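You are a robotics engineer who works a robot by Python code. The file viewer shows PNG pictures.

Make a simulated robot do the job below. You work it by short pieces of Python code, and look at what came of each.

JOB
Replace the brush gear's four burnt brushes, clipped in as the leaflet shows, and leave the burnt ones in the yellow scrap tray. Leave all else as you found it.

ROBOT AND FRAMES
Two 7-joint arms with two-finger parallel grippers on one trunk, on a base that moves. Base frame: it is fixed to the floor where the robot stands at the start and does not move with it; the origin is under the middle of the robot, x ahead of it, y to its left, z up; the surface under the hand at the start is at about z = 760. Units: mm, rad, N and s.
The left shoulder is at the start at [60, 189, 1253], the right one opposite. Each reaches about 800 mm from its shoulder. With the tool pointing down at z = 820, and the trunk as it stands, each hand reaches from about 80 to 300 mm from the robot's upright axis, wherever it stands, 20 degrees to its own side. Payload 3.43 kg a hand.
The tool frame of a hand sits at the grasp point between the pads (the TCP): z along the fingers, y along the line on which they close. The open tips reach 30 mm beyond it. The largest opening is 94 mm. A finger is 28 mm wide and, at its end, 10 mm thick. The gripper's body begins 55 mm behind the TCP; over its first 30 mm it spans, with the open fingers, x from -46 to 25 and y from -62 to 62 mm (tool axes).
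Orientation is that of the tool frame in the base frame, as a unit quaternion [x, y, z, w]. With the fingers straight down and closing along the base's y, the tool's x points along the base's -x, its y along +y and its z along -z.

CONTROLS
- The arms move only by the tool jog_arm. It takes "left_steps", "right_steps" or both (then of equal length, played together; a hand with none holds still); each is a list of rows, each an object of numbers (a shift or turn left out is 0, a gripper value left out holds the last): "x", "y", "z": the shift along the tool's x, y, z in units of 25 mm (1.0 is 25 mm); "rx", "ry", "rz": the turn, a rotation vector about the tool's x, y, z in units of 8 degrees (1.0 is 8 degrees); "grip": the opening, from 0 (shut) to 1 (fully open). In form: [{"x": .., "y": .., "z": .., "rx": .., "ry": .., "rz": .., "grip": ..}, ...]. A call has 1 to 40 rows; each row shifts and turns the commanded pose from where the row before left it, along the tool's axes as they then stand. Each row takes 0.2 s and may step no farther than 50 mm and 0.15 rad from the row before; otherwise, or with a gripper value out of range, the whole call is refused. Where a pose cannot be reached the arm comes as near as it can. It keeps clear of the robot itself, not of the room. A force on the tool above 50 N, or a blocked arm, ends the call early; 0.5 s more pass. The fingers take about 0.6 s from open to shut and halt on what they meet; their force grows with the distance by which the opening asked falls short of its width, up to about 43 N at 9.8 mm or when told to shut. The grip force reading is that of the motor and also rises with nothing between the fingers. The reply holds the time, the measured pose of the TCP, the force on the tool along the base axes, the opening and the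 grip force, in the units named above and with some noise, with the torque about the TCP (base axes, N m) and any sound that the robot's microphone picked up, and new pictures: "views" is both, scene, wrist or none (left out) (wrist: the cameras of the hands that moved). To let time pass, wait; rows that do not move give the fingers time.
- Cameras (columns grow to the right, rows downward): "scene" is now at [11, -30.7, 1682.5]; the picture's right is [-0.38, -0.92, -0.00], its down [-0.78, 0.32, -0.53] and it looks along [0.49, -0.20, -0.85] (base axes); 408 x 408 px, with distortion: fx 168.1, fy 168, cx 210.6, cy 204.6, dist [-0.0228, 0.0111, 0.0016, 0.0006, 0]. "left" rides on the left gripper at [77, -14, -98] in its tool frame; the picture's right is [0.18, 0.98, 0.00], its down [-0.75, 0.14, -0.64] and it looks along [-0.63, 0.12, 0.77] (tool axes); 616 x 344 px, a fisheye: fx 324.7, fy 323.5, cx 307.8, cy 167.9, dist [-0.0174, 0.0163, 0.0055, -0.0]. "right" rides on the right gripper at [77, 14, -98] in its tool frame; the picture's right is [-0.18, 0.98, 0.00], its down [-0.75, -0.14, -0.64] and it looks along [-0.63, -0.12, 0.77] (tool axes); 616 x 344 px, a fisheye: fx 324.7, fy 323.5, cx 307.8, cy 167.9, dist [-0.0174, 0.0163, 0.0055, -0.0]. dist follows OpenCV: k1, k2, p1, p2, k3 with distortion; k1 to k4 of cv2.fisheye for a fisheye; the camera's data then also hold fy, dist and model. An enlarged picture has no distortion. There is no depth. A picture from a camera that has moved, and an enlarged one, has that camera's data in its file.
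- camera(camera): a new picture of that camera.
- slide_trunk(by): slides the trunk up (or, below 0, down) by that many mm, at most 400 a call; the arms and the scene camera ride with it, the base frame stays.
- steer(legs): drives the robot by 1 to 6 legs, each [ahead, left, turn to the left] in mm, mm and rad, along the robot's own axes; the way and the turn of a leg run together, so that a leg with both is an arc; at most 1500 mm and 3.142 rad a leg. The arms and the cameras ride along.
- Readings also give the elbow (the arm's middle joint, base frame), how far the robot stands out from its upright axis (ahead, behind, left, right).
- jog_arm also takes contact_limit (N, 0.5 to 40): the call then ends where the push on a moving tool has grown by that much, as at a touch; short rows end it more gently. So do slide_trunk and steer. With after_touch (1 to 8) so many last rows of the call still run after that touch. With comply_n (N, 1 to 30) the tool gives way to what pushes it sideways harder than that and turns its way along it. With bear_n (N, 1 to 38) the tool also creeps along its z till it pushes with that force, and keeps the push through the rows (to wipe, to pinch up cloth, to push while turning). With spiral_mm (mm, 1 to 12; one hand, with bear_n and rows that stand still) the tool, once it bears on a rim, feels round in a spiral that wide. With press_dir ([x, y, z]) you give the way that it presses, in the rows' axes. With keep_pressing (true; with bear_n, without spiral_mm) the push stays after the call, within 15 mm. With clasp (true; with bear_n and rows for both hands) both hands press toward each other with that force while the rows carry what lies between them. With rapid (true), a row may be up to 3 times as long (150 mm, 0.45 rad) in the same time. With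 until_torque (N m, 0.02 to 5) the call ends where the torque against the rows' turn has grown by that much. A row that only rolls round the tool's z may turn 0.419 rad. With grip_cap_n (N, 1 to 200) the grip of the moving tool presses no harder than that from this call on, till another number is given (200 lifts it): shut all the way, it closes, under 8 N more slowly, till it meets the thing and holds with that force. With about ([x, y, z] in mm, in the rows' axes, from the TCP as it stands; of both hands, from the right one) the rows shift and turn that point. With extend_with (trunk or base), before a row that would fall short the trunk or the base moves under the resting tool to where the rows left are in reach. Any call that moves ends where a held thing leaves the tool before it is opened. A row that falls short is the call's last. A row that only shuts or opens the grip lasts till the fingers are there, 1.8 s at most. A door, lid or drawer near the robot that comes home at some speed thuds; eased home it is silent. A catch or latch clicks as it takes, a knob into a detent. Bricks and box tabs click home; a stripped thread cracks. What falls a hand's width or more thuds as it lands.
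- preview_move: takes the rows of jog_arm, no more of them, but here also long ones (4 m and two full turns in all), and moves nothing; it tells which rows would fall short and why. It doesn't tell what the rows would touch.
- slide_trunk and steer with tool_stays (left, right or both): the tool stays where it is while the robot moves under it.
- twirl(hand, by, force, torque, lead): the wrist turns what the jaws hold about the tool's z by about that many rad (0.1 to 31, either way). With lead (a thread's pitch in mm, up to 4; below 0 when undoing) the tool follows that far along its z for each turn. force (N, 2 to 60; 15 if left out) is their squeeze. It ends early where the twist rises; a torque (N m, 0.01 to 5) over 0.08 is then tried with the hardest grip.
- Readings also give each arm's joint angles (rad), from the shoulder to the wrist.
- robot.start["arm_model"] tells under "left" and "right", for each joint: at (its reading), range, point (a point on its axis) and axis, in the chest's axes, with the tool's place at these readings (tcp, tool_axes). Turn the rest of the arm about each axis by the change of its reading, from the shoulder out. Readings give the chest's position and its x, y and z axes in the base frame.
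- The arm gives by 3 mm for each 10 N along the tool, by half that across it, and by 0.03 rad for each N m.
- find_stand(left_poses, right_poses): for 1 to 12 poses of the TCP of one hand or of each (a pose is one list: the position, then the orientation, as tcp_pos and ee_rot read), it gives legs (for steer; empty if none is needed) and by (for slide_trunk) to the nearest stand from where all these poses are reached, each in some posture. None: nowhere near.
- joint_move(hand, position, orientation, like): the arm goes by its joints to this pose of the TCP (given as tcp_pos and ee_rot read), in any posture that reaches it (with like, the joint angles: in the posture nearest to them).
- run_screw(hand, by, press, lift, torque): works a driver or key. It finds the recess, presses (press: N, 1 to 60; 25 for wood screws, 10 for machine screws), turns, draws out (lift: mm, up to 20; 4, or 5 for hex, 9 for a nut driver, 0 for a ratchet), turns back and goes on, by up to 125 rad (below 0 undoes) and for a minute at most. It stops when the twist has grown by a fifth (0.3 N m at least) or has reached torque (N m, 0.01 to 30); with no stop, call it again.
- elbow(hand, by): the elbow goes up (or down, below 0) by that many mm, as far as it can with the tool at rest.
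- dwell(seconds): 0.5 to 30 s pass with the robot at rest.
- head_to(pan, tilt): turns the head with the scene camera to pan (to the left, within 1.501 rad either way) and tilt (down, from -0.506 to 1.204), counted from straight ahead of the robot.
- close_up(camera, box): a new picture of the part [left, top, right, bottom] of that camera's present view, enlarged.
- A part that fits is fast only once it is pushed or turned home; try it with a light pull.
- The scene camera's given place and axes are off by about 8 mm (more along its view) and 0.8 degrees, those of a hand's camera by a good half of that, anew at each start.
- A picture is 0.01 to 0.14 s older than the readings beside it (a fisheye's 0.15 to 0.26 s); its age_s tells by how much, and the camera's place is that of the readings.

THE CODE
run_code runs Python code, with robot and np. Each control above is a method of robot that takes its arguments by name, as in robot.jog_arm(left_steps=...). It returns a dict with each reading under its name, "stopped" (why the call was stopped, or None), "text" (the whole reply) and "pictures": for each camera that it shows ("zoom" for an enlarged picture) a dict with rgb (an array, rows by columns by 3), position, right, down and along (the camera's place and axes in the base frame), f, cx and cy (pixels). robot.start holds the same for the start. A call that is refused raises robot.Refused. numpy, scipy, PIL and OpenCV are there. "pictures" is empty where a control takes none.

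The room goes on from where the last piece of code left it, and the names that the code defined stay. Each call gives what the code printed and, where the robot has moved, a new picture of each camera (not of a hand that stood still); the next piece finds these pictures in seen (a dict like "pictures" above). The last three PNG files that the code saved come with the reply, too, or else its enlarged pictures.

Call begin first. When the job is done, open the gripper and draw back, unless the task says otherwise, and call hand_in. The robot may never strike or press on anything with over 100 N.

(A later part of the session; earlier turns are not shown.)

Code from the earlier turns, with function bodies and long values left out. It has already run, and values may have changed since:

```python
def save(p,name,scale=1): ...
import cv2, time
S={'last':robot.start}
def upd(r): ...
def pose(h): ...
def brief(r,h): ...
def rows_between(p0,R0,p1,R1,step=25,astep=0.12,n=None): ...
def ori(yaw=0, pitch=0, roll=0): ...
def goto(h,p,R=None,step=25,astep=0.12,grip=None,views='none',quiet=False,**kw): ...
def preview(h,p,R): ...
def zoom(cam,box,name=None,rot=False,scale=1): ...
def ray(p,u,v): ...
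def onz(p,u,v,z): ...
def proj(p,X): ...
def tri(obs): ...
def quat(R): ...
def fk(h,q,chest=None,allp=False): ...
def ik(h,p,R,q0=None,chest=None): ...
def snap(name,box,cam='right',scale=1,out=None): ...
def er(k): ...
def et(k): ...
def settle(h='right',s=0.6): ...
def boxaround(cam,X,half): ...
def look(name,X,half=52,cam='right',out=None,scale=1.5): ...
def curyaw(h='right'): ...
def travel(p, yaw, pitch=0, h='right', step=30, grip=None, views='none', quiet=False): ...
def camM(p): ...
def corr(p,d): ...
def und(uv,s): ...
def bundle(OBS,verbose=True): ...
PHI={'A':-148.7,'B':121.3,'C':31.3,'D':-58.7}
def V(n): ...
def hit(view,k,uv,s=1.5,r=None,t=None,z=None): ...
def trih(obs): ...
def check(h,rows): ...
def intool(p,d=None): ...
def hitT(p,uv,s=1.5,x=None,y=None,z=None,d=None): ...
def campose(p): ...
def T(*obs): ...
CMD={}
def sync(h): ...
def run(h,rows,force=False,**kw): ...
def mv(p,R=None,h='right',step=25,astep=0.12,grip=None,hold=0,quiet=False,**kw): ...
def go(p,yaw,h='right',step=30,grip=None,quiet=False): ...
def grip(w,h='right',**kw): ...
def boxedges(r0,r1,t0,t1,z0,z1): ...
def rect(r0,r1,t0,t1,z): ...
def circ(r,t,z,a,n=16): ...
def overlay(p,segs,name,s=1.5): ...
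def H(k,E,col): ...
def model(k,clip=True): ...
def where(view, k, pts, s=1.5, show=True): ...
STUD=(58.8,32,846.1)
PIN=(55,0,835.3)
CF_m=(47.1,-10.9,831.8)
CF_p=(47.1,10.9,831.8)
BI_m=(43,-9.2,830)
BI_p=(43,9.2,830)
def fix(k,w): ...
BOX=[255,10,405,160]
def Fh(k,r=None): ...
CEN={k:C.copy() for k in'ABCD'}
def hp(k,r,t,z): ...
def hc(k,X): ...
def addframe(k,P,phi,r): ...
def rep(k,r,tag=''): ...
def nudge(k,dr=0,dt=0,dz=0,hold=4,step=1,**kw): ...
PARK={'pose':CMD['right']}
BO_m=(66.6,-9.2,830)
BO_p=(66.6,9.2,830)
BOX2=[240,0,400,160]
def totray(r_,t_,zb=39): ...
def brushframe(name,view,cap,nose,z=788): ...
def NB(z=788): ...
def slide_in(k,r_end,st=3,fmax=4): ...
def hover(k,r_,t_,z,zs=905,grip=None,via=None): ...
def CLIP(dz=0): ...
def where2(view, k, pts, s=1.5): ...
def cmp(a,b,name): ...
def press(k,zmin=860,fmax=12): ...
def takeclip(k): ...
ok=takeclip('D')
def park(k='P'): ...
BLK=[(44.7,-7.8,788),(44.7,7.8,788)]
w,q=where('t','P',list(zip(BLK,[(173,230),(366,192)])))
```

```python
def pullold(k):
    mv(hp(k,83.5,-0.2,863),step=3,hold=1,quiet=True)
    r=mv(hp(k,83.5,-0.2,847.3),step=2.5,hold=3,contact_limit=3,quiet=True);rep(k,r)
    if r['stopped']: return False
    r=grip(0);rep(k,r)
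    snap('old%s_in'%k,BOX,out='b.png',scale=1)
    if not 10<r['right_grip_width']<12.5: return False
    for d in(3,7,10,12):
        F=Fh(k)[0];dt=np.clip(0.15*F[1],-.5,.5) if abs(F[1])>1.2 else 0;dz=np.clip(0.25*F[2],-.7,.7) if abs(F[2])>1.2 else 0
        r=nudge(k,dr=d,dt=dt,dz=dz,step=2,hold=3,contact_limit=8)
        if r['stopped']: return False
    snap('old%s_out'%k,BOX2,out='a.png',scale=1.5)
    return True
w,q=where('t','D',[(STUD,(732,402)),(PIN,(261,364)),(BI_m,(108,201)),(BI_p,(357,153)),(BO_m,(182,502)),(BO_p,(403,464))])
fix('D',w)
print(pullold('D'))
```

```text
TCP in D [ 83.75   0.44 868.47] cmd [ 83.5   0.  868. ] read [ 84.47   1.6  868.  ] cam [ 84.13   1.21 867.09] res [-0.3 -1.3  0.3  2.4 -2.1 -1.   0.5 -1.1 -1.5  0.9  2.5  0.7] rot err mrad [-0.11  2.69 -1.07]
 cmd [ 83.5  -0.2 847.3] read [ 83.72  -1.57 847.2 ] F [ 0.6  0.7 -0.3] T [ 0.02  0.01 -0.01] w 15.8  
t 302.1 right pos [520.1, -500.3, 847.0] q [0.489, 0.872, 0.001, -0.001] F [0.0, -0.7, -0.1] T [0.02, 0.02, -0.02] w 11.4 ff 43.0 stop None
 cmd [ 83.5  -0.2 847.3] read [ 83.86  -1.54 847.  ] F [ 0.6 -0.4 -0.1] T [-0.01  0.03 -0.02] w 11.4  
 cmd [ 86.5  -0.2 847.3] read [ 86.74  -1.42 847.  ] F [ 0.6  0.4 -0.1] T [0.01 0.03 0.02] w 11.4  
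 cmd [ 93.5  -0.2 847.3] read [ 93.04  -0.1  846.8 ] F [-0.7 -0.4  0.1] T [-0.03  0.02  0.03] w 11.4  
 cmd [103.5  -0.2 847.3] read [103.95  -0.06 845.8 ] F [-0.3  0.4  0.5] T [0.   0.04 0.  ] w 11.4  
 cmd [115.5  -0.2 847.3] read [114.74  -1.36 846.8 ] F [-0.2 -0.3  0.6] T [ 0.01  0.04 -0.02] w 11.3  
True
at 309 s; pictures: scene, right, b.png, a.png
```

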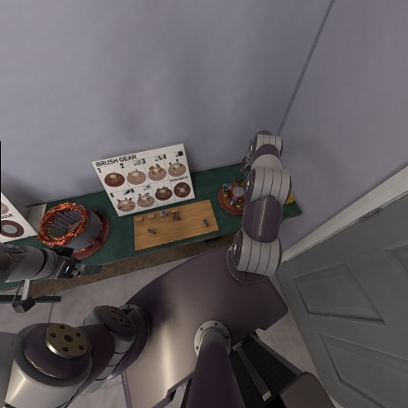

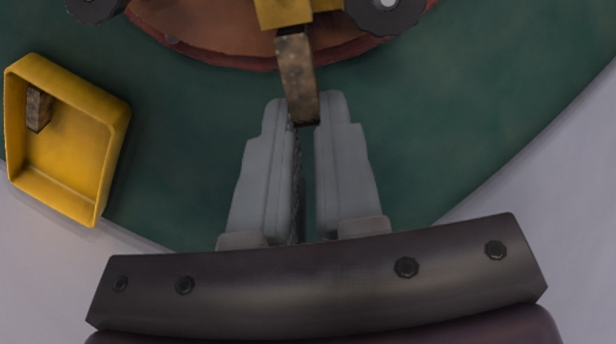

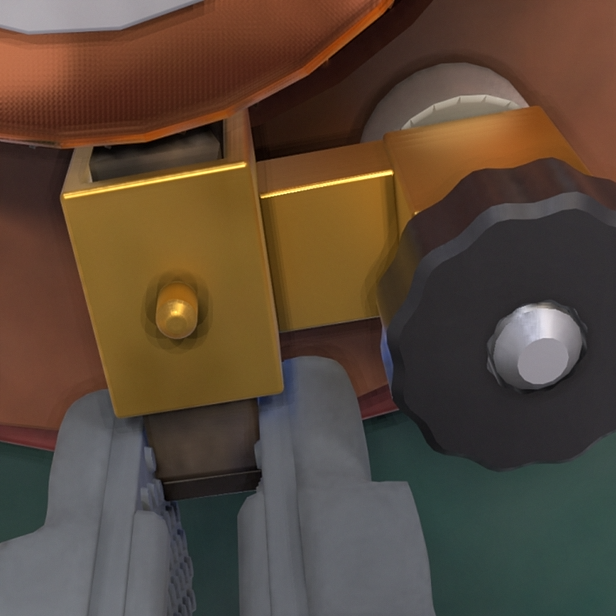

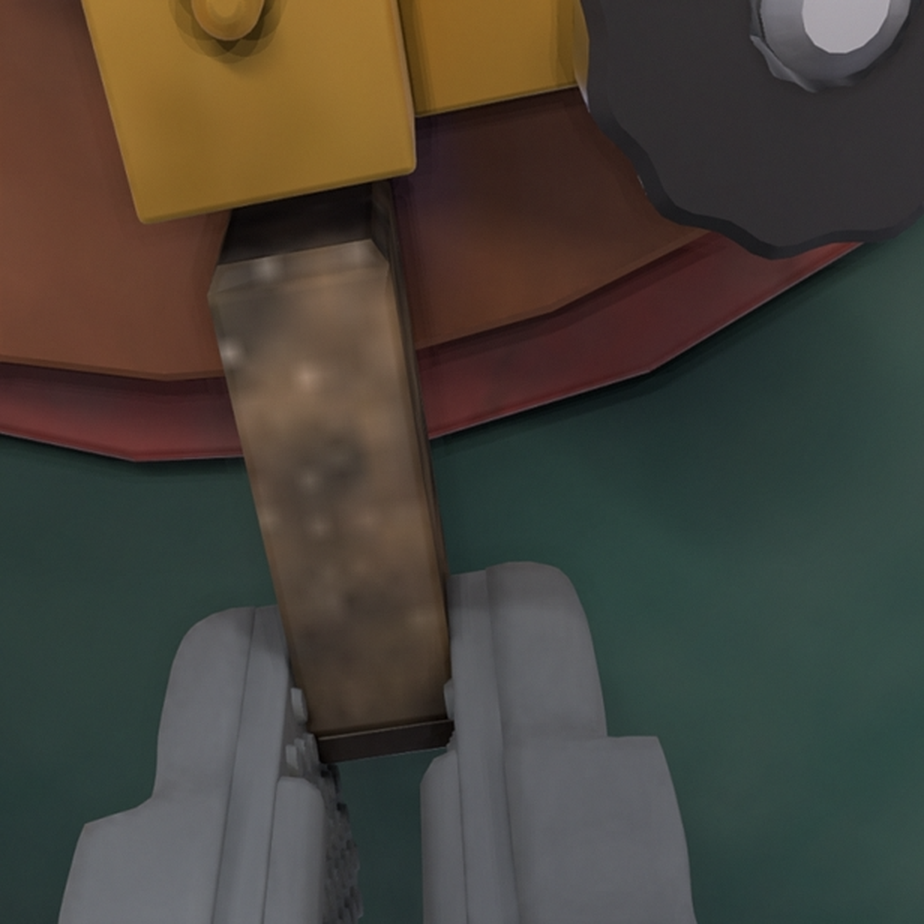

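```python
def scrap(k,r_,t_,zb=40):
    nudge(k,dr=3,dz=3,step=3,hold=0)
    hover('T',r_,t_,792+zb,zs=915)
    r=mv(hp('T',r_,t_,760+zb),step=2,hold=2,contact_limit=2.5,quiet=True);rep('T',r)
    if r['right_tcp_pos'][2]>767+zb: return False
    grip(16.5)
    mv(CMD['right'][0]+[0,0,45],step=8,quiet=True,hold=1)
    snap('tray',[170,0,430,260],out='b.png',scale=1)
    return True
if scrap('D',-10,24):
    hover('n4',82.8,0,830,zs=915,grip=20/94,via=([420,-330,915],-120));print(S['last']['right_joint angles'])
    snap('t',BOX2,out='a.png',scale=1.5)
```

```text
cmd [118.5  -0.2 850.3] read [120.27  -0.74 850.5 ] F [-0.9 -0.  -0.4] T [-0.03  0.03  0.  ] w 11.3  
 cmd [-10.  24. 832.] read [ -8.51  23.84 832.7 ] F [ 0.4  0.2 -0.4] T [ 0.03  0.02 -0.01] w 11.3  
t 319.4 right pos [392.1, -636.6, 802.7] q [0.789, 0.614, 0.001, 0.0] F [0.4, 0.2, 1.2] T [0.01, 0.02, -0.03] w 11.3 ff 42.9 stop stopped in row 17 (right hand): the force on the tool changed by as much as was asked; the commanded pose now lies on the row's line, as far along as the tool got
 cmd [ -8.55  23.26 802.48] read [ -8.    23.04 802.7 ] F [-0.3  0.3  1.2] T [-0.02  0.   -0.03] w 11.3 stopped in row 17 (right hand): the force on the tool changed by as much as was asked; the 
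t 320.6 right pos [392.0, -636.6, 802.8] q [0.789, 0.614, 0.002, 0.0] F [-0.1, -0.7, 0.3] T [0.02, 0.01, -0.02] w 16.3 ff 0.1 stop None
PREVIEW: right hand would fall short: row 13 (row 13: joint 7 at its end (1 is at the shoulder); short by 21.0 mm and 0.035 rad; no clear posture reaches the last pose from here; it does with the base 100.0 mm ahead and 0.0 to the left; it does with the tool turned by [0.209, 0.157, 0.0] rad about the base axes; with extend_with the robot looks for a place from which the rows are in reach)
Traceback (most recent call last):
  File "code62", line 12, in <module>
    hover('n4',82.8,0,830,zs=915,grip=20/94,via=([420,-330,915],-120));print(S['last']['right_joint angles'])
    ~~~~~^^^^^^^^^^^^^^^^^^^^^^^^^^^^^^^^^^^^^^^^^^^^^^^^^^^^^^^^^^^^^
  File "code52", line 6, in hover
    go(hp(k,r_,t_,zs),PHI[k],grip=grip,quiet=True)
    ~~^^^^^^^^^^^^^^^^^^^^^^^^^^^^^^^^^^^^^^^^^^^^
  File "code26", line 36, in go
    r=run(h,rows);CMD[h]=(p,ori(yaw))
  File "code26", line 11, in run
    if not force and not check(h,rows[:40]): raise RuntimeError('out of reach')
                                             ^^^^^^^^^^^^^^^^^^^^^^^^^^^^^^^^^^
RuntimeError: out of reach
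at 326 s; pictures: scene, right, b.png
```

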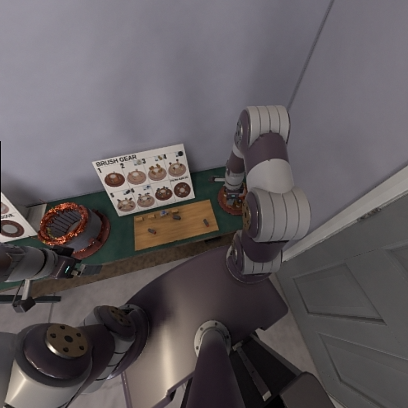

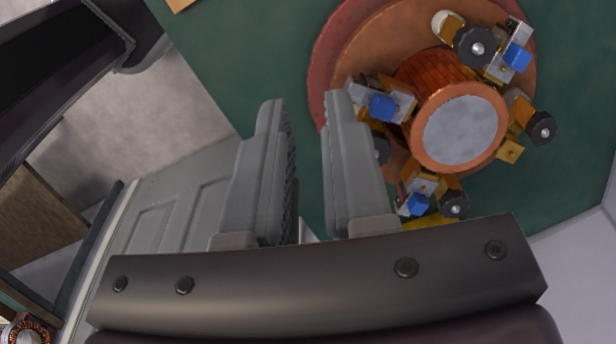

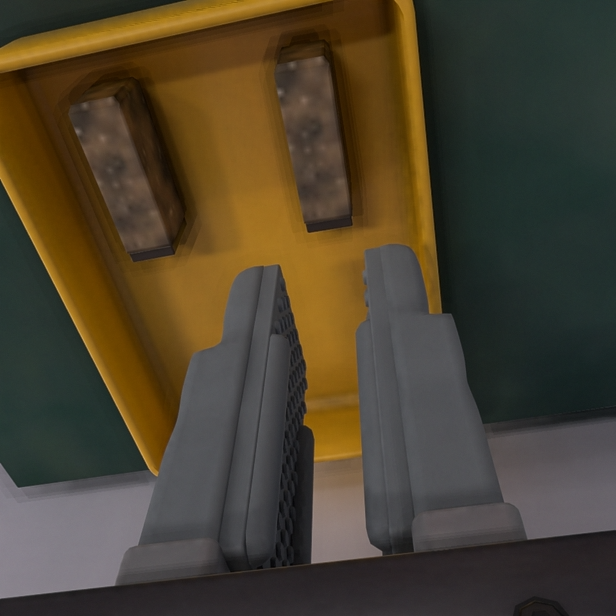

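```python
def flipframe(k,new):
    M=hp(k,60,0,0);addframe(new,M,PHI[k]+(180 if PHI[k]<0 else -180),0)
flipframe('n4','f');print(PHI['f'])
hover('f',0,0,832,zs=915,grip=22/94);print(S['last']['right_joint angles'])
snap('t',BOX2)
overlay(V('t'),H('n4',rect(41.7,79.7,-6.15,6.15,788),(0,255,0)),'a.png')
```

```text
37.197971047670165
 cmd [  0.   0. 832.] read [ -0.86   1.59 831.3 ] F [-0.1 -0.2  0.2] T [-0.02 -0.01 -0.01] w 22.0  
[-0.621, 0.815, 0.646, 1.108, -0.003, 0.574, -0.023]
at 334 s; pictures: scene, right, a.png
```

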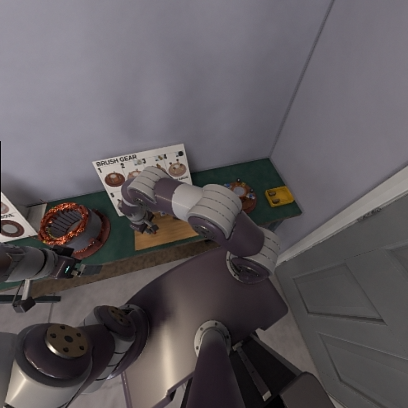

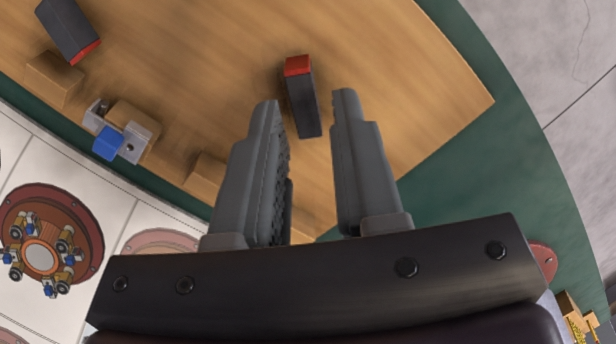

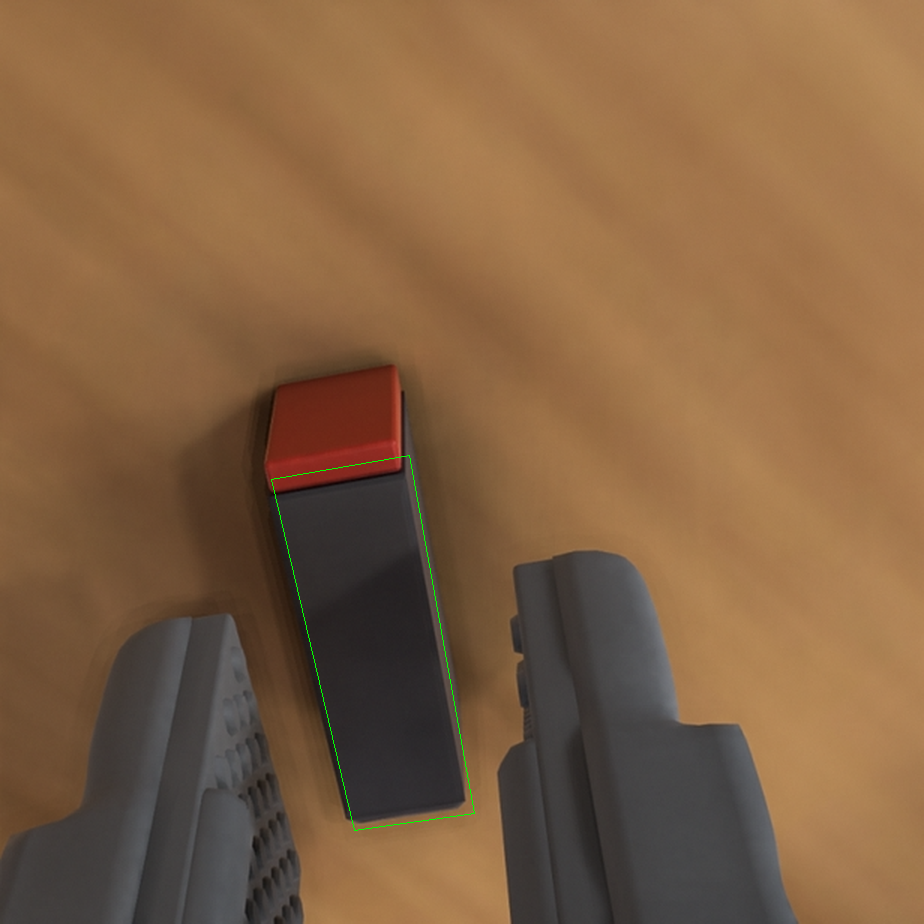

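```python
def turnbrush(k,f,P,newphi):
    # hand hovers in frame f over the middle of brush k
    mv(hp(f,0,0,824),step=4,hold=1,quiet=True)
    r=mv(hp(f,0,0,806),step=3,hold=2,contact_limit=3,quiet=True);rep(f,r)
    if r['stopped']:return False
    r=grip(0)
    if not 10<r['right_grip_width']<12.5:return False
    mv(hp(f,0,0,835),step=8,quiet=True)
    y=PHI[f]+(newphi-PHI[k])
    go([P[0],P[1],835],y,quiet=True);settle(s=0.5);sync('right')
    mv([P[0],P[1],811],ori(y),step=6,hold=1,quiet=True)
    r=mv([P[0],P[1],802],step=1,hold=2,contact_limit=2,quiet=True)
    grip(20)
    addframe(k,CMD['right'][0],newphi,60)
    mv(CMD['right'][0]+[0,0,35],step=8,quiet=True)
    return True
w,q=where('t','n4',list(zip(NB(),[(466,803),(345,821),(405,469),(268,494)])))
CMD['right']=(hp('n4',*w),CMD['right'][1])
if turnbrush('n4','f',(470,10),-90):
    hover('n4',82.8,0,830,zs=870,grip=20/94);print(S['last']['right_joint angles'])
    snap('t',BOX2,out='a.png',scale=1.5)
```

```text
TCP in n4 [ 59.12  -2.67 831.72] cmd [ 60.  -0. 832.] read [ 60.86  -1.59 831.3 ] cam [ 60.05  -1.99 831.14] res [-0.1  0.3  1.1 -0.1  0.1  0.9 -0.  -0. ] rot err mrad [    0.09    -4.43 -3140.5 ]
 cmd [  0.   0. 806.] read [ -0.97  -1.2  805.4 ] F [-0.  -0.7  0.4] T [-0.01 -0.04  0.02] w 22.0  
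t 338.3 right pos [510.1, 62.8, 805.2] q [-0.318, 0.948, -0.001, -0.001] F [-0.3, 0.3, -0.5] T [-0.04, -0.03, 0.02] w 11.2 ff 43.2 stop None
t 345.4 right pos [471.6, 10.6, 806.2] q [0.709, -0.706, 0.002, -0.001] F [0.3, -0.7, 1.1] T [-0.03, 0.0, 0.01] w 11.2 ff 43.3 stop stopped in row 7 (right hand): the force on the tool changed by as much as was asked; the commanded pose now lies on the row's line, as far along as the tool got
t 346.5 right pos [472.0, 10.4, 806.4] q [0.709, -0.706, 0.002, -0.001] F [-0.5, 0.4, 0.6] T [0.02, 0.0, 0.0] w 20.1 ff 0.1 stop None
 cmd [ 82.8  -0.  830. ] read [ 82.45   0.98 830.1 ] F [-0.3  0.5  0.6] T [ 0.01 -0.01  0.  ] w 20.1  
[-0.511, 0.592, 0.815, 1.374, 0.002, 0.361, 2.08]
at 356 s; pictures: scene, right, a.png
```

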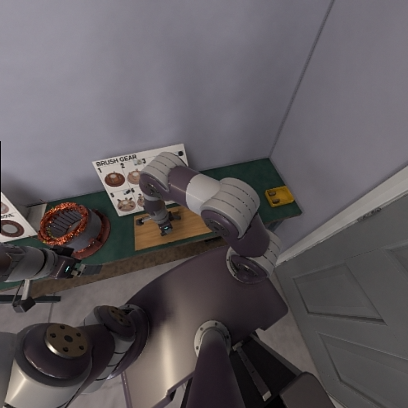

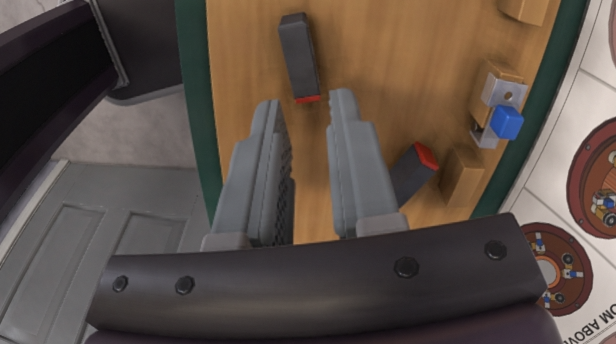

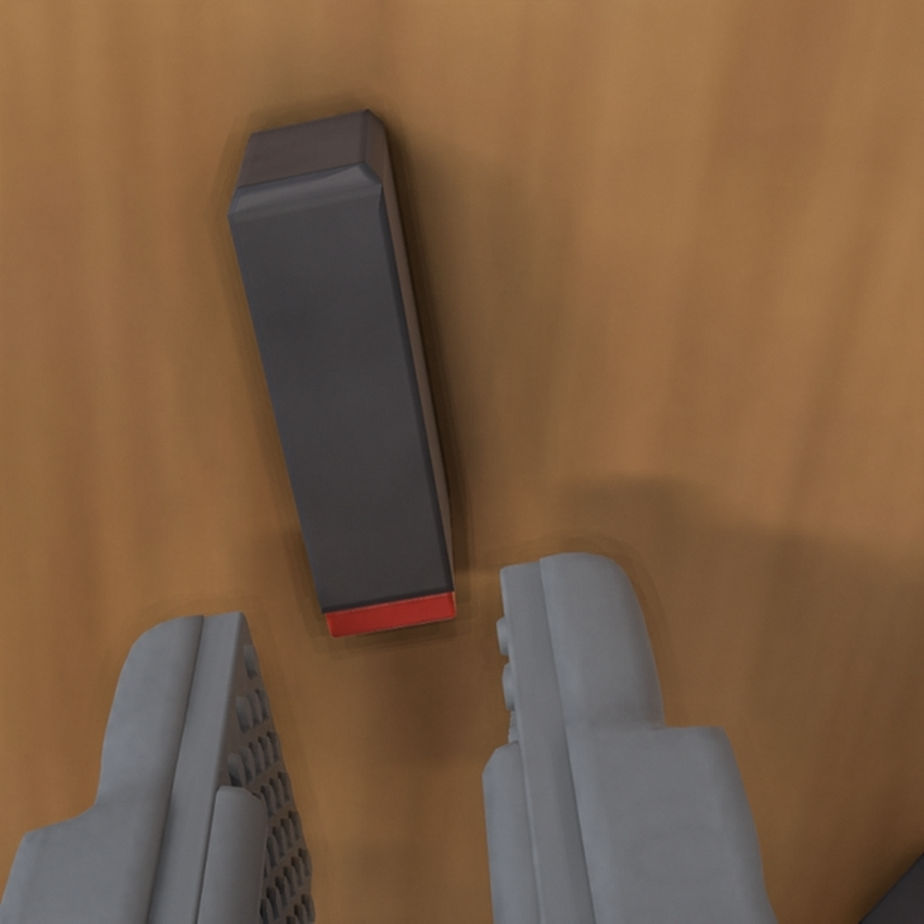

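```python
def picknew(k,pts):
    where2('t',k,list(zip(NB(),pts)))
    mv(hp(k,83.6,0,823),ori(PHI[k]),step=4,hold=1,quiet=True)
    r=mv(hp(k,83.6,0,806.3),step=3,hold=3,contact_limit=3,quiet=True);rep(k,r)
    if r['stopped']:return None
    z1=r['right_tcp_pos'][2];z2=campose(robot.camera(camera='right')['pictures']['right'])[0][2]
    r=grip(0)
    if not 10<r['right_grip_width']<12.5:return None
    z3=r['right_tcp_pos'][2];z4=campose(robot.camera(camera='right')['pictures']['right'])[0][2]
    zg=np.mean([z1,z2,z3,z4,806.3]);print('grasp z',z1,z2,z3,z4,zg)
    mv(CMD['right'][0]+[0,0,30],step=6,hold=2,quiet=True)
    snap(k+'_held',BOX2,out='b.png',scale=1.5)
    return zg
zg=picknew('n4',[(228,216),(383,187),(322,613),(454,590)])
if zg:
    ZI=zg+39.9
    hover('D',116,0,ZI,zs=915);print(S['last']['right_joint angles'])
    snap('t',BOX2,out='a.png',scale=1.5)
```

```text
TCP in n4 [ 83.28  -0.26 831.06] phi -89.6 dyaw 0.4 res [ 0.3 -1.2 -0.8 -2.3  0.6  2.1  0.1  2.8] rot err mrad [ 1.5  -0.84  5.53]
 cmd [ 83.6   0.  806.3] read [ 82.6    2.69 807.7 ] F [-0.8  0.1 -0.1] T [ 0.01 -0.03 -0.01] w 20.1  
t 360.5 right pos [472.9, -12.2, 807.9] q [0.704, 0.71, 0.002, 0.001] F [0.5, -0.2, -0.3] T [0.04, 0.0, 0.03] w 11.3 ff 42.8 stop None
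grasp z 807.7 807.1286255220277 807.9 807.2155494107799 807.2488349865616
 cmd [116.     0.   847.15] read [115.32   0.75 847.4 ] F [ 0.2 -0.  -0.5] T [-0.01  0.01 -0.04] w 11.3  
[0.689, 1.031, 0.431, 0.883, -0.002, 0.798, 0.337]
at 371 s; pictures: scene, right, b.png, a.png
```

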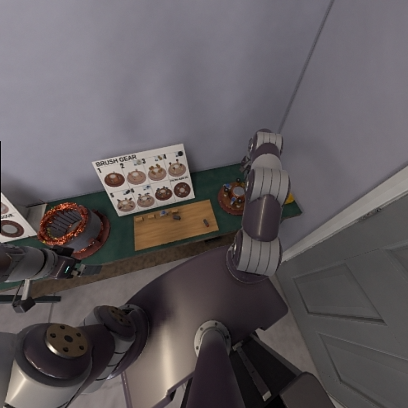

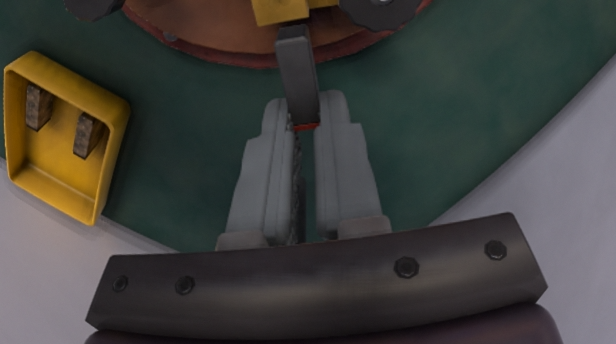

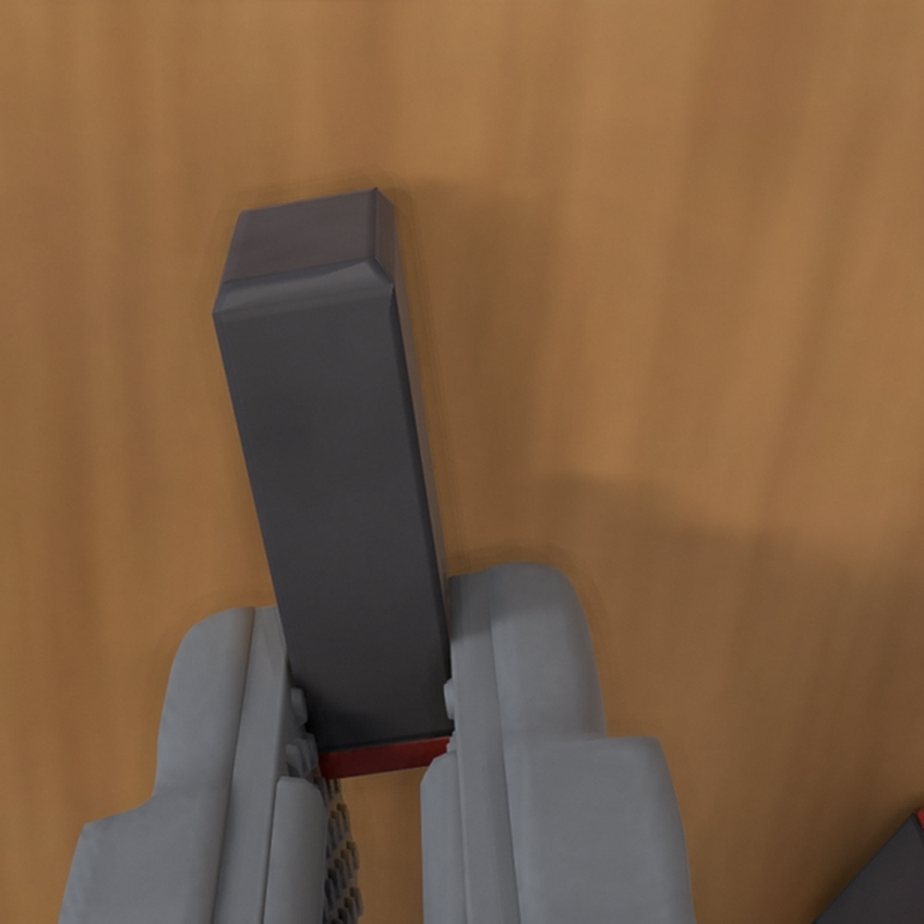

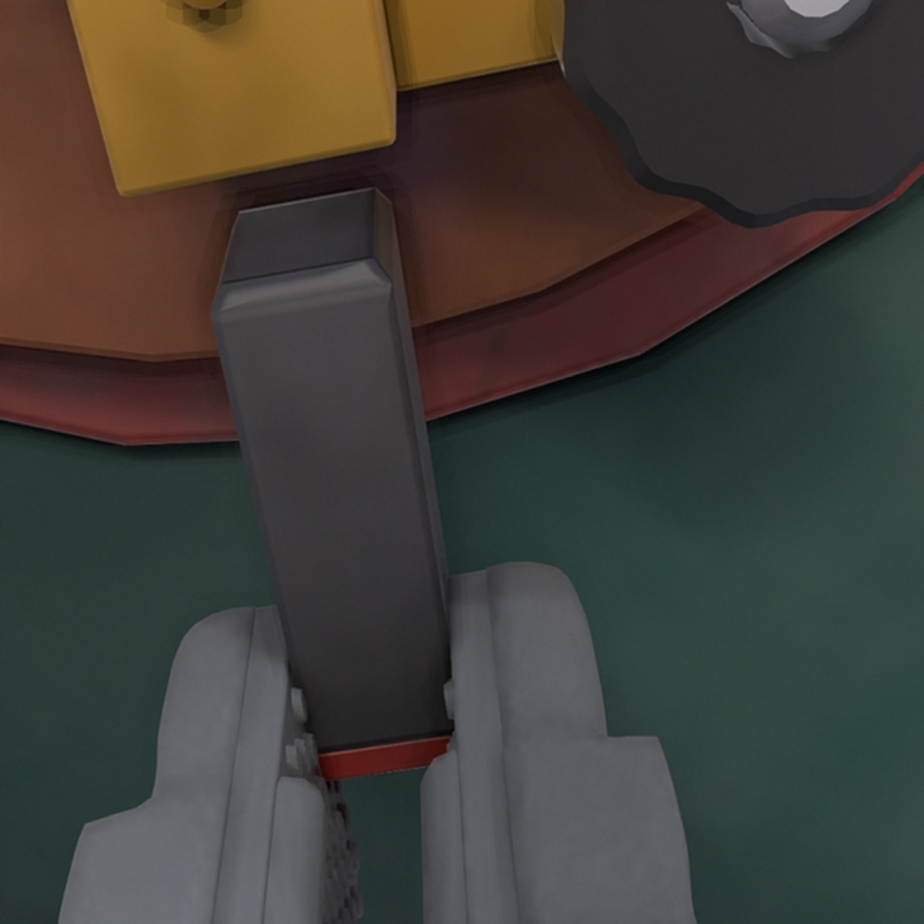

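```python
def nosealign(k,pts,nose,zi):
    w,q=where('t',k,pts)
    N=np.mean([hit(q,k,uv,z=w[2]-(zi-827.5)) for uv in nose],0);print('nose',N)
    fix(k,w)
    return w,N
w,N=nosealign('D',[(BO_m,(119,196)),(BO_p,(397,143))],[(212,316),(393,284)],ZI)
r=mv(hp('D',w[0]-(N[0]-70.8),w[1]-N[1],ZI),step=1,hold=3,quiet=True,contact_limit=4);rep('D',r)
snap('t',BOX2,out='a.png',scale=1.5)
```

```text
TCP in D [116.57   0.61 848.3 ] cmd [116.     0.   847.15] read [115.32   0.75 847.4 ] cam [116.3    0.78 847.95] res [-1.5  1.1  1.4 -0.5] rot err mrad [2.81 2.48 0.52]
nose [ 75.34   0.99 828.65]
 cmd [112.03  -0.38 847.15] read [112.16  -0.02 846.2 ] F [ 0.  -0.1 -0.2] T [ 0.   -0.04  0.01] w 11.3
at 373 s; pictures: scene, right, a.png
```

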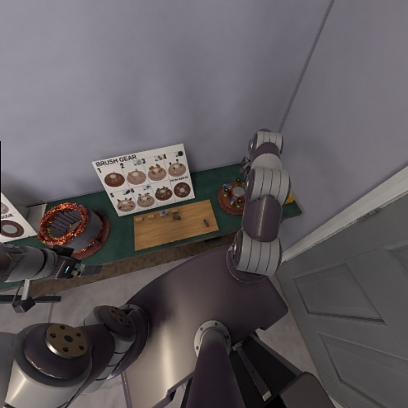

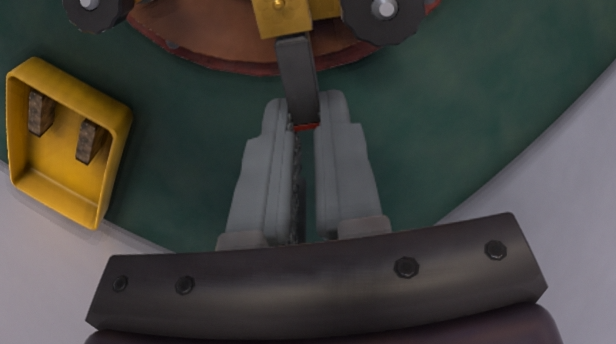

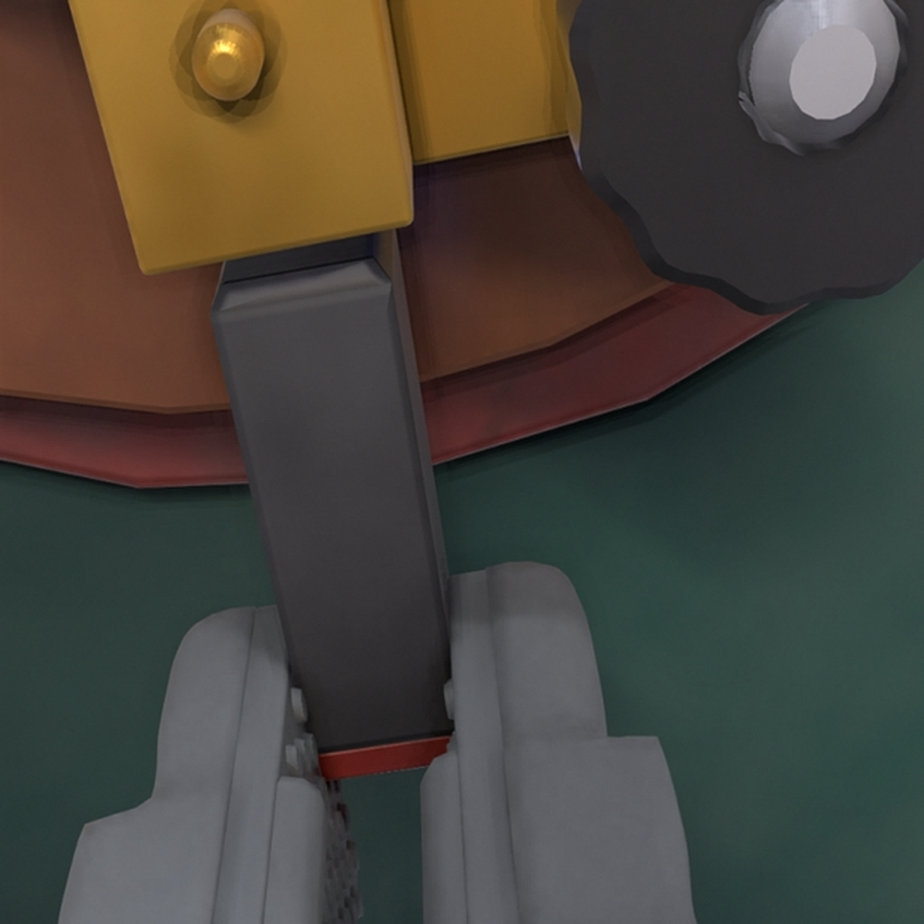

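```python
def insert(k,w,N,zi):
    r0=w[0]-(N[0]-70)         # nose corner at r 70
    rend=w[0]-(N[0]-41.3)
    r=mv(hp(k,r0,w[1]-N[1],zi),step=1,hold=3,quiet=True);rep(k,r)
    r=slide_in(k,r0-6,st=1.5)
    if r['stopped'] or Fh(k)[0][0]>4: return False
    r=slide_in(k,rend+2.5,st=4)
    if r['stopped'] or Fh(k)[0][0]>4: return False
    r=slide_in(k,rend-3,st=0.8,fmax=2.5)
    print('expected end',rend)
    return True
w,N=nosealign('D',[(STUD,(833,73)),(PIN,(223,67)),(BO_m,(142,275)),(BO_p,(414,222))],[(212,316),(393,284)],ZI)
ok=insert('D',w,N,ZI);print(ok)
snap('t',BOX,out='a.png',scale=1.5)
```

```text
TCP in D [112.21   0.14 846.31] cmd [112.03  -0.38 847.15] read [112.16  -0.02 846.2 ] cam [113.26  -1.2  845.77] res [-0.4 -1.5  1.3  0.7 -2.9  0.6  2.2  0.3] rot err mrad [4.24 1.13 2.24]
nose [ 70.99   0.58 826.66]
 cmd [111.22  -0.43 847.15] read [111.62  -1.1  846.9 ] F [ 0.7 -0.6  0.2] T [0.01 0.   0.  ] w 11.3  
 cmd [109.72  -0.43 847.15] read [108.45  -2.09 847.9 ] F [-0.9  0.5 -0.9] T [-0.03 -0.04 -0.02] w 11.2  
 cmd [108.22  -0.43 847.15] read [107.07  -1.85 846.2 ] F [ 0.4  0.2 -0.2] T [ 0.03  0.01 -0.04] w 11.2  
 cmd [106.72  -0.43 847.15] read [106.93  -0.94 846.9 ] F [ 2.6  1.7 -0.6] T [ 0.05 -0.05 -0.05] w 11.2  
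 cmd [105.22  -0.17 847.15] read [104.88  -1.22 847.7 ] F [ 1.3  1.3 -1.9] T [ 0.07 -0.11 -0.09] w 11.2  
 cmd [101.22   0.03 846.77] read [101.52  -1.16 846.1 ] F [ 0.6 -1.1  0.5] T [0.02 0.03 0.05] w 11.2  
 cmd [ 97.22   0.03 846.77] read [ 97.03  -0.66 846.7 ] F [-0.4  0.  -1.2] T [ 0.01  0.02 -0.01] w 11.2  
 cmd [ 93.22   0.03 846.77] read [ 92.07  -0.92 845.9 ] F [ 0.2  0.8 -0.7] T [-0.04  0.03  0.  ] w 11.2  
 cmd [ 89.22   0.03 846.77] read [ 88.72  -0.28 846.6 ] F [-0.2  0.5  0. ] T [-0.03 -0.01  0.02] w 11.2  
 cmd [ 85.22   0.03 846.77] read [ 84.87  -0.64 847.9 ] F [-0.2  1.9 -1.5] T [ 0.12 -0.05 -0.12] w 11.2  
 cmd [ 85.02   0.3  846.47] read [ 84.43  -0.6  847.7 ] F [1.  3.6 0.8] T [ 0.03  0.01 -0.08] w 11.2  
 cmd [ 84.22   0.8  846.47] read [ 84.81  -0.36 846.2 ] F [ 0.6  0.4 -0.1] T [0.03 0.01 0.04] w 11.2  
 cmd [ 83.42   0.8  846.47] read [ 84.86  -0.28 846.2 ] F [-0.2  0.7  0. ] T [ 0.    0.   -0.02] w 11.2  
 cmd [ 82.62   0.8  846.47] read [ 83.4    0.03 847.5 ] F [0.2 0.6 0.4] T [ 0.   -0.01  0.  ] w 11.2  
 cmd [ 81.82   0.8  846.47] read [ 83.19  -0.32 848.  ] F [ 1.2  1.2 -0.1] T [ 0.04 -0.01 -0.01] w 11.2  
 cmd [ 81.02   0.8  846.47] read [ 83.25  -0.23 848.  ] F [2.8 0.9 0.1] T [ 0.01 -0.02 -0.01] w 11.2  
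expected end 82.52035677438677
True
at 392 s; pictures: scene, right, a.png
```

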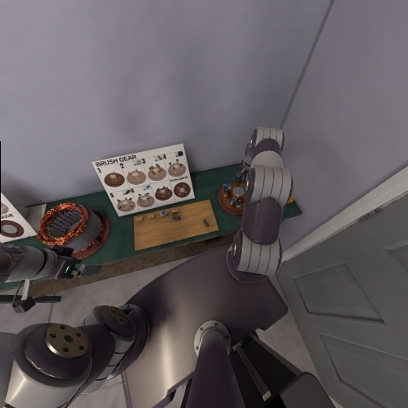

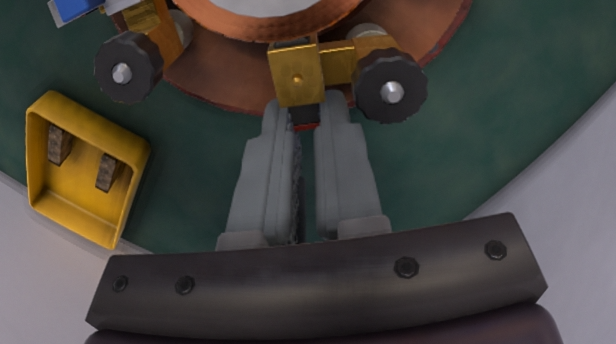

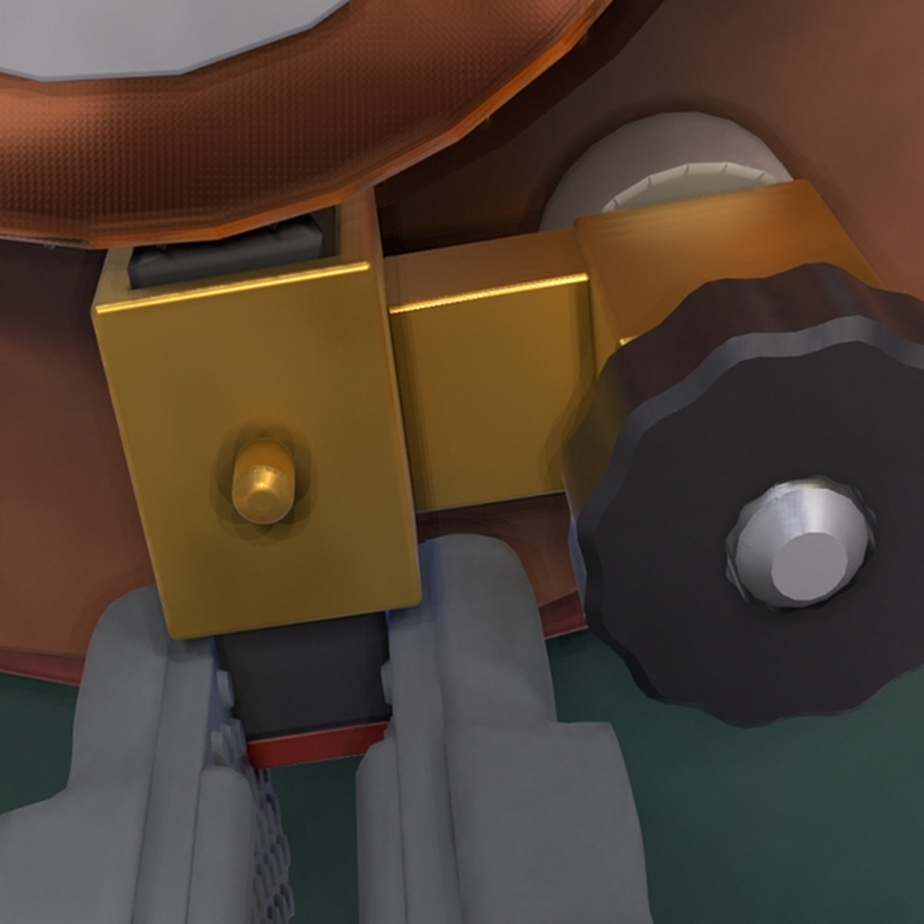

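```python
for i in range(4):
    r=nudge('D',dr=-0.5,hold=4)
    if Fh('D')[0][0]>6:break
snap('t',BOX,out='a.png',scale=1.5)
```

```text
cmd [ 80.52   0.8  846.47] read [ 83.25  -0.23 848.  ] F [ 3.1 -0.3  0. ] T [ 0.01 -0.09 -0.01] w 11.2  
 cmd [ 80.02   0.8  846.47] read [ 83.09   0.1  848.  ] F [ 6.5 -0.4  0.4] T [-0.03 -0.09  0.  ] w 11.2
at 394 s; pictures: scene, a.png
```

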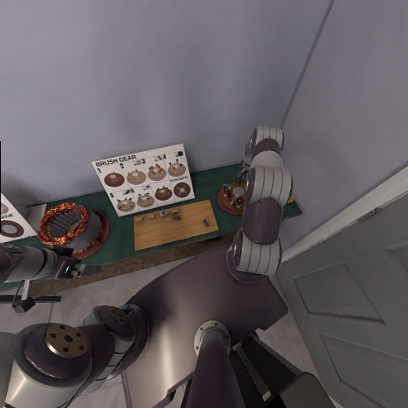

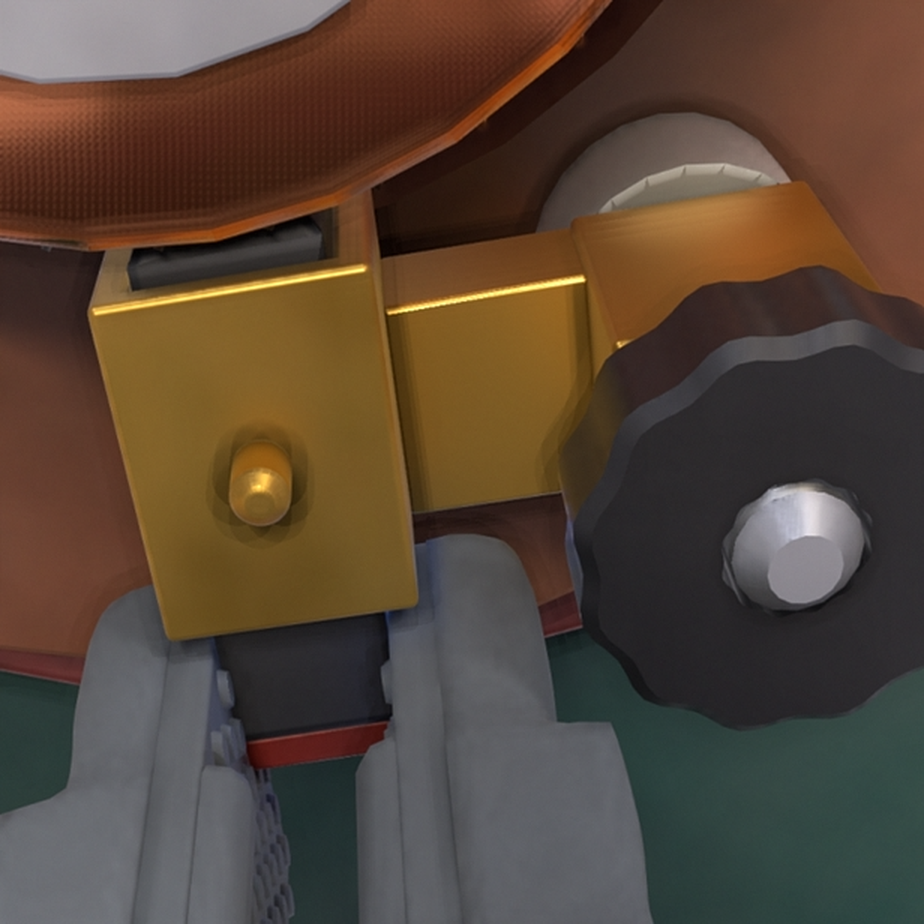

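```python
def letgo(k,back):
    nudge(k,dr=back,hold=2)
    r=grip(15);rep(k,r)
    nudge(k,dr=2.5,dz=2,step=1.5,hold=1)
    sync('right')
    r=mv(hp(k,83.5,0,872.5),step=5,hold=3,quiet=True);rep(k,r)
    snap(k+'_brush',BOX,out='b.png',scale=1.5)
letgo('D',1.5)
hover('K',78.6,0,845,zs=915,grip=18/94)
snap('t',BOX,out='a.png',scale=1.5)
```

```text
cmd [ 81.52   0.8  846.47] read [ 83.18   0.04 847.9 ] F [ 1.8 -0.3  0.9] T [ 0.   -0.05  0.01] w 11.2  
t 395.8 right pos [519.4, -497.9, 846.8] q [0.491, 0.871, 0.0, 0.0] F [-0.2, -0.4, 0.5] T [0.06, -0.04, -0.02] w 15.5 ff 0.1 stop None
 cmd [ 81.52   0.8  846.47] read [ 81.44  -0.89 846.8 ] F [ 0.2 -0.4  0.5] T [ 0.07  0.03 -0.02] w 15.5  
 cmd [ 84.02   0.8  848.47] read [ 83.34  -1.81 849.4 ] F [0.1 0.1 0.6] T [ 0.05 -0.02 -0.01] w 15.5  
 cmd [ 83.5   0.  872.5] read [ 84.82   1.39 874.2 ] F [-0.4 -0.2  0. ] T [-0.01  0.04  0.05] w 15.5  
 cmd [ 78.6  -0.  845. ] read [ 78.65   1.07 845.2 ] F [-0.2 -0.1 -0.5] T [ 0.   -0.02 -0.05] w 18.3
at 407 s; pictures: scene, right, b.png, a.png
```

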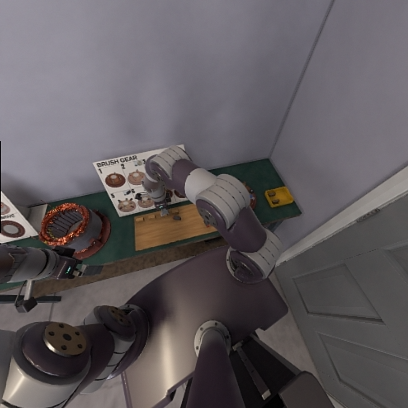

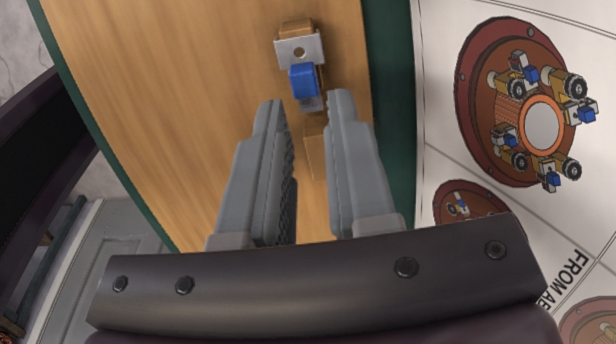

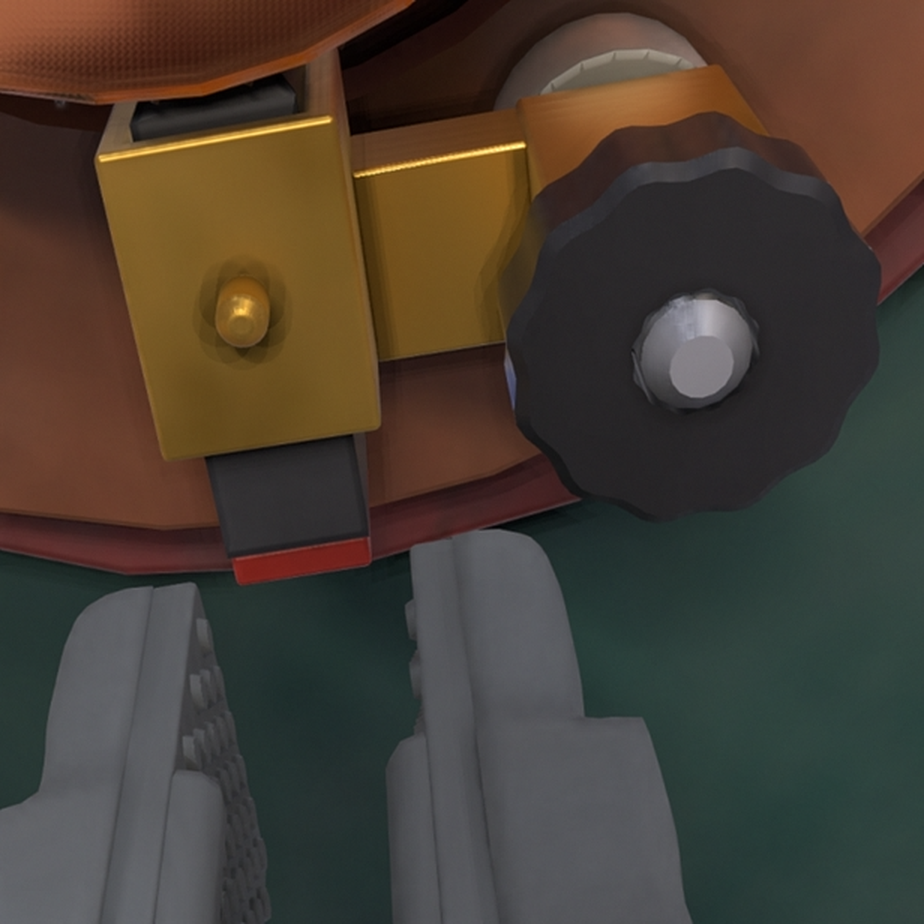

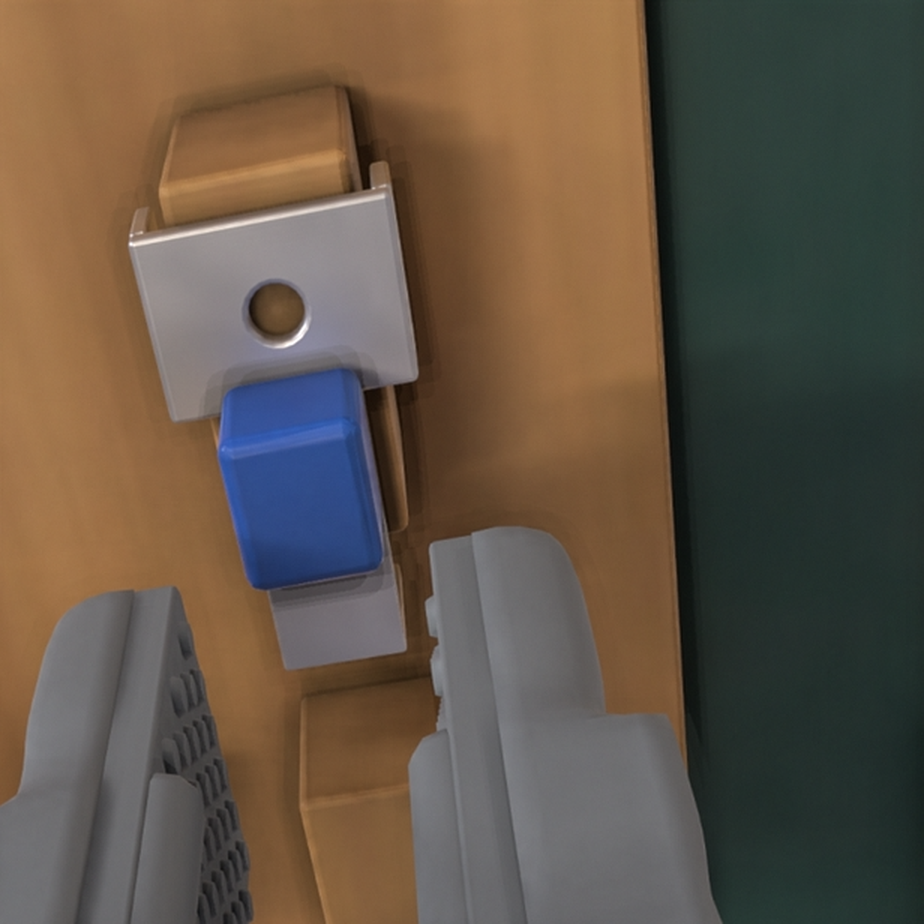

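```python
def ortho(view,k,z=830,rr=(25,85),tt=(-20,50),s=10):
    p=V(view);R_,T_=np.meshgrid(np.arange(rr[0],rr[1],1/s),np.arange(tt[0],tt[1],1/s),indexing='ij')
    X=CEN[k]*[1,1,0]+R_.reshape(-1,1)*er(k)+T_.reshape(-1,1)*et(k)+[0,0,z]
    uv=proj(p,X).reshape(R_.shape+(2,)).astype(np.float32)
    I=cv2.remap(p['rgb'],uv[...,0],uv[...,1],cv2.INTER_CUBIC).copy()
    for v in range(0,I.shape[0],50):I[v,::6]=(0,255,0)
    for u in range(0,I.shape[1],50):I[::6,u]=(0,255,0)
    return I
save(np.vstack([np.hstack([ortho('oldD_in','D'),ortho('D_brush','D')]),np.hstack([ortho('oldA_in','A'),ortho('A_done','A')])]),'a.png')
```

```text
at 407 s; pictures: a.png
```

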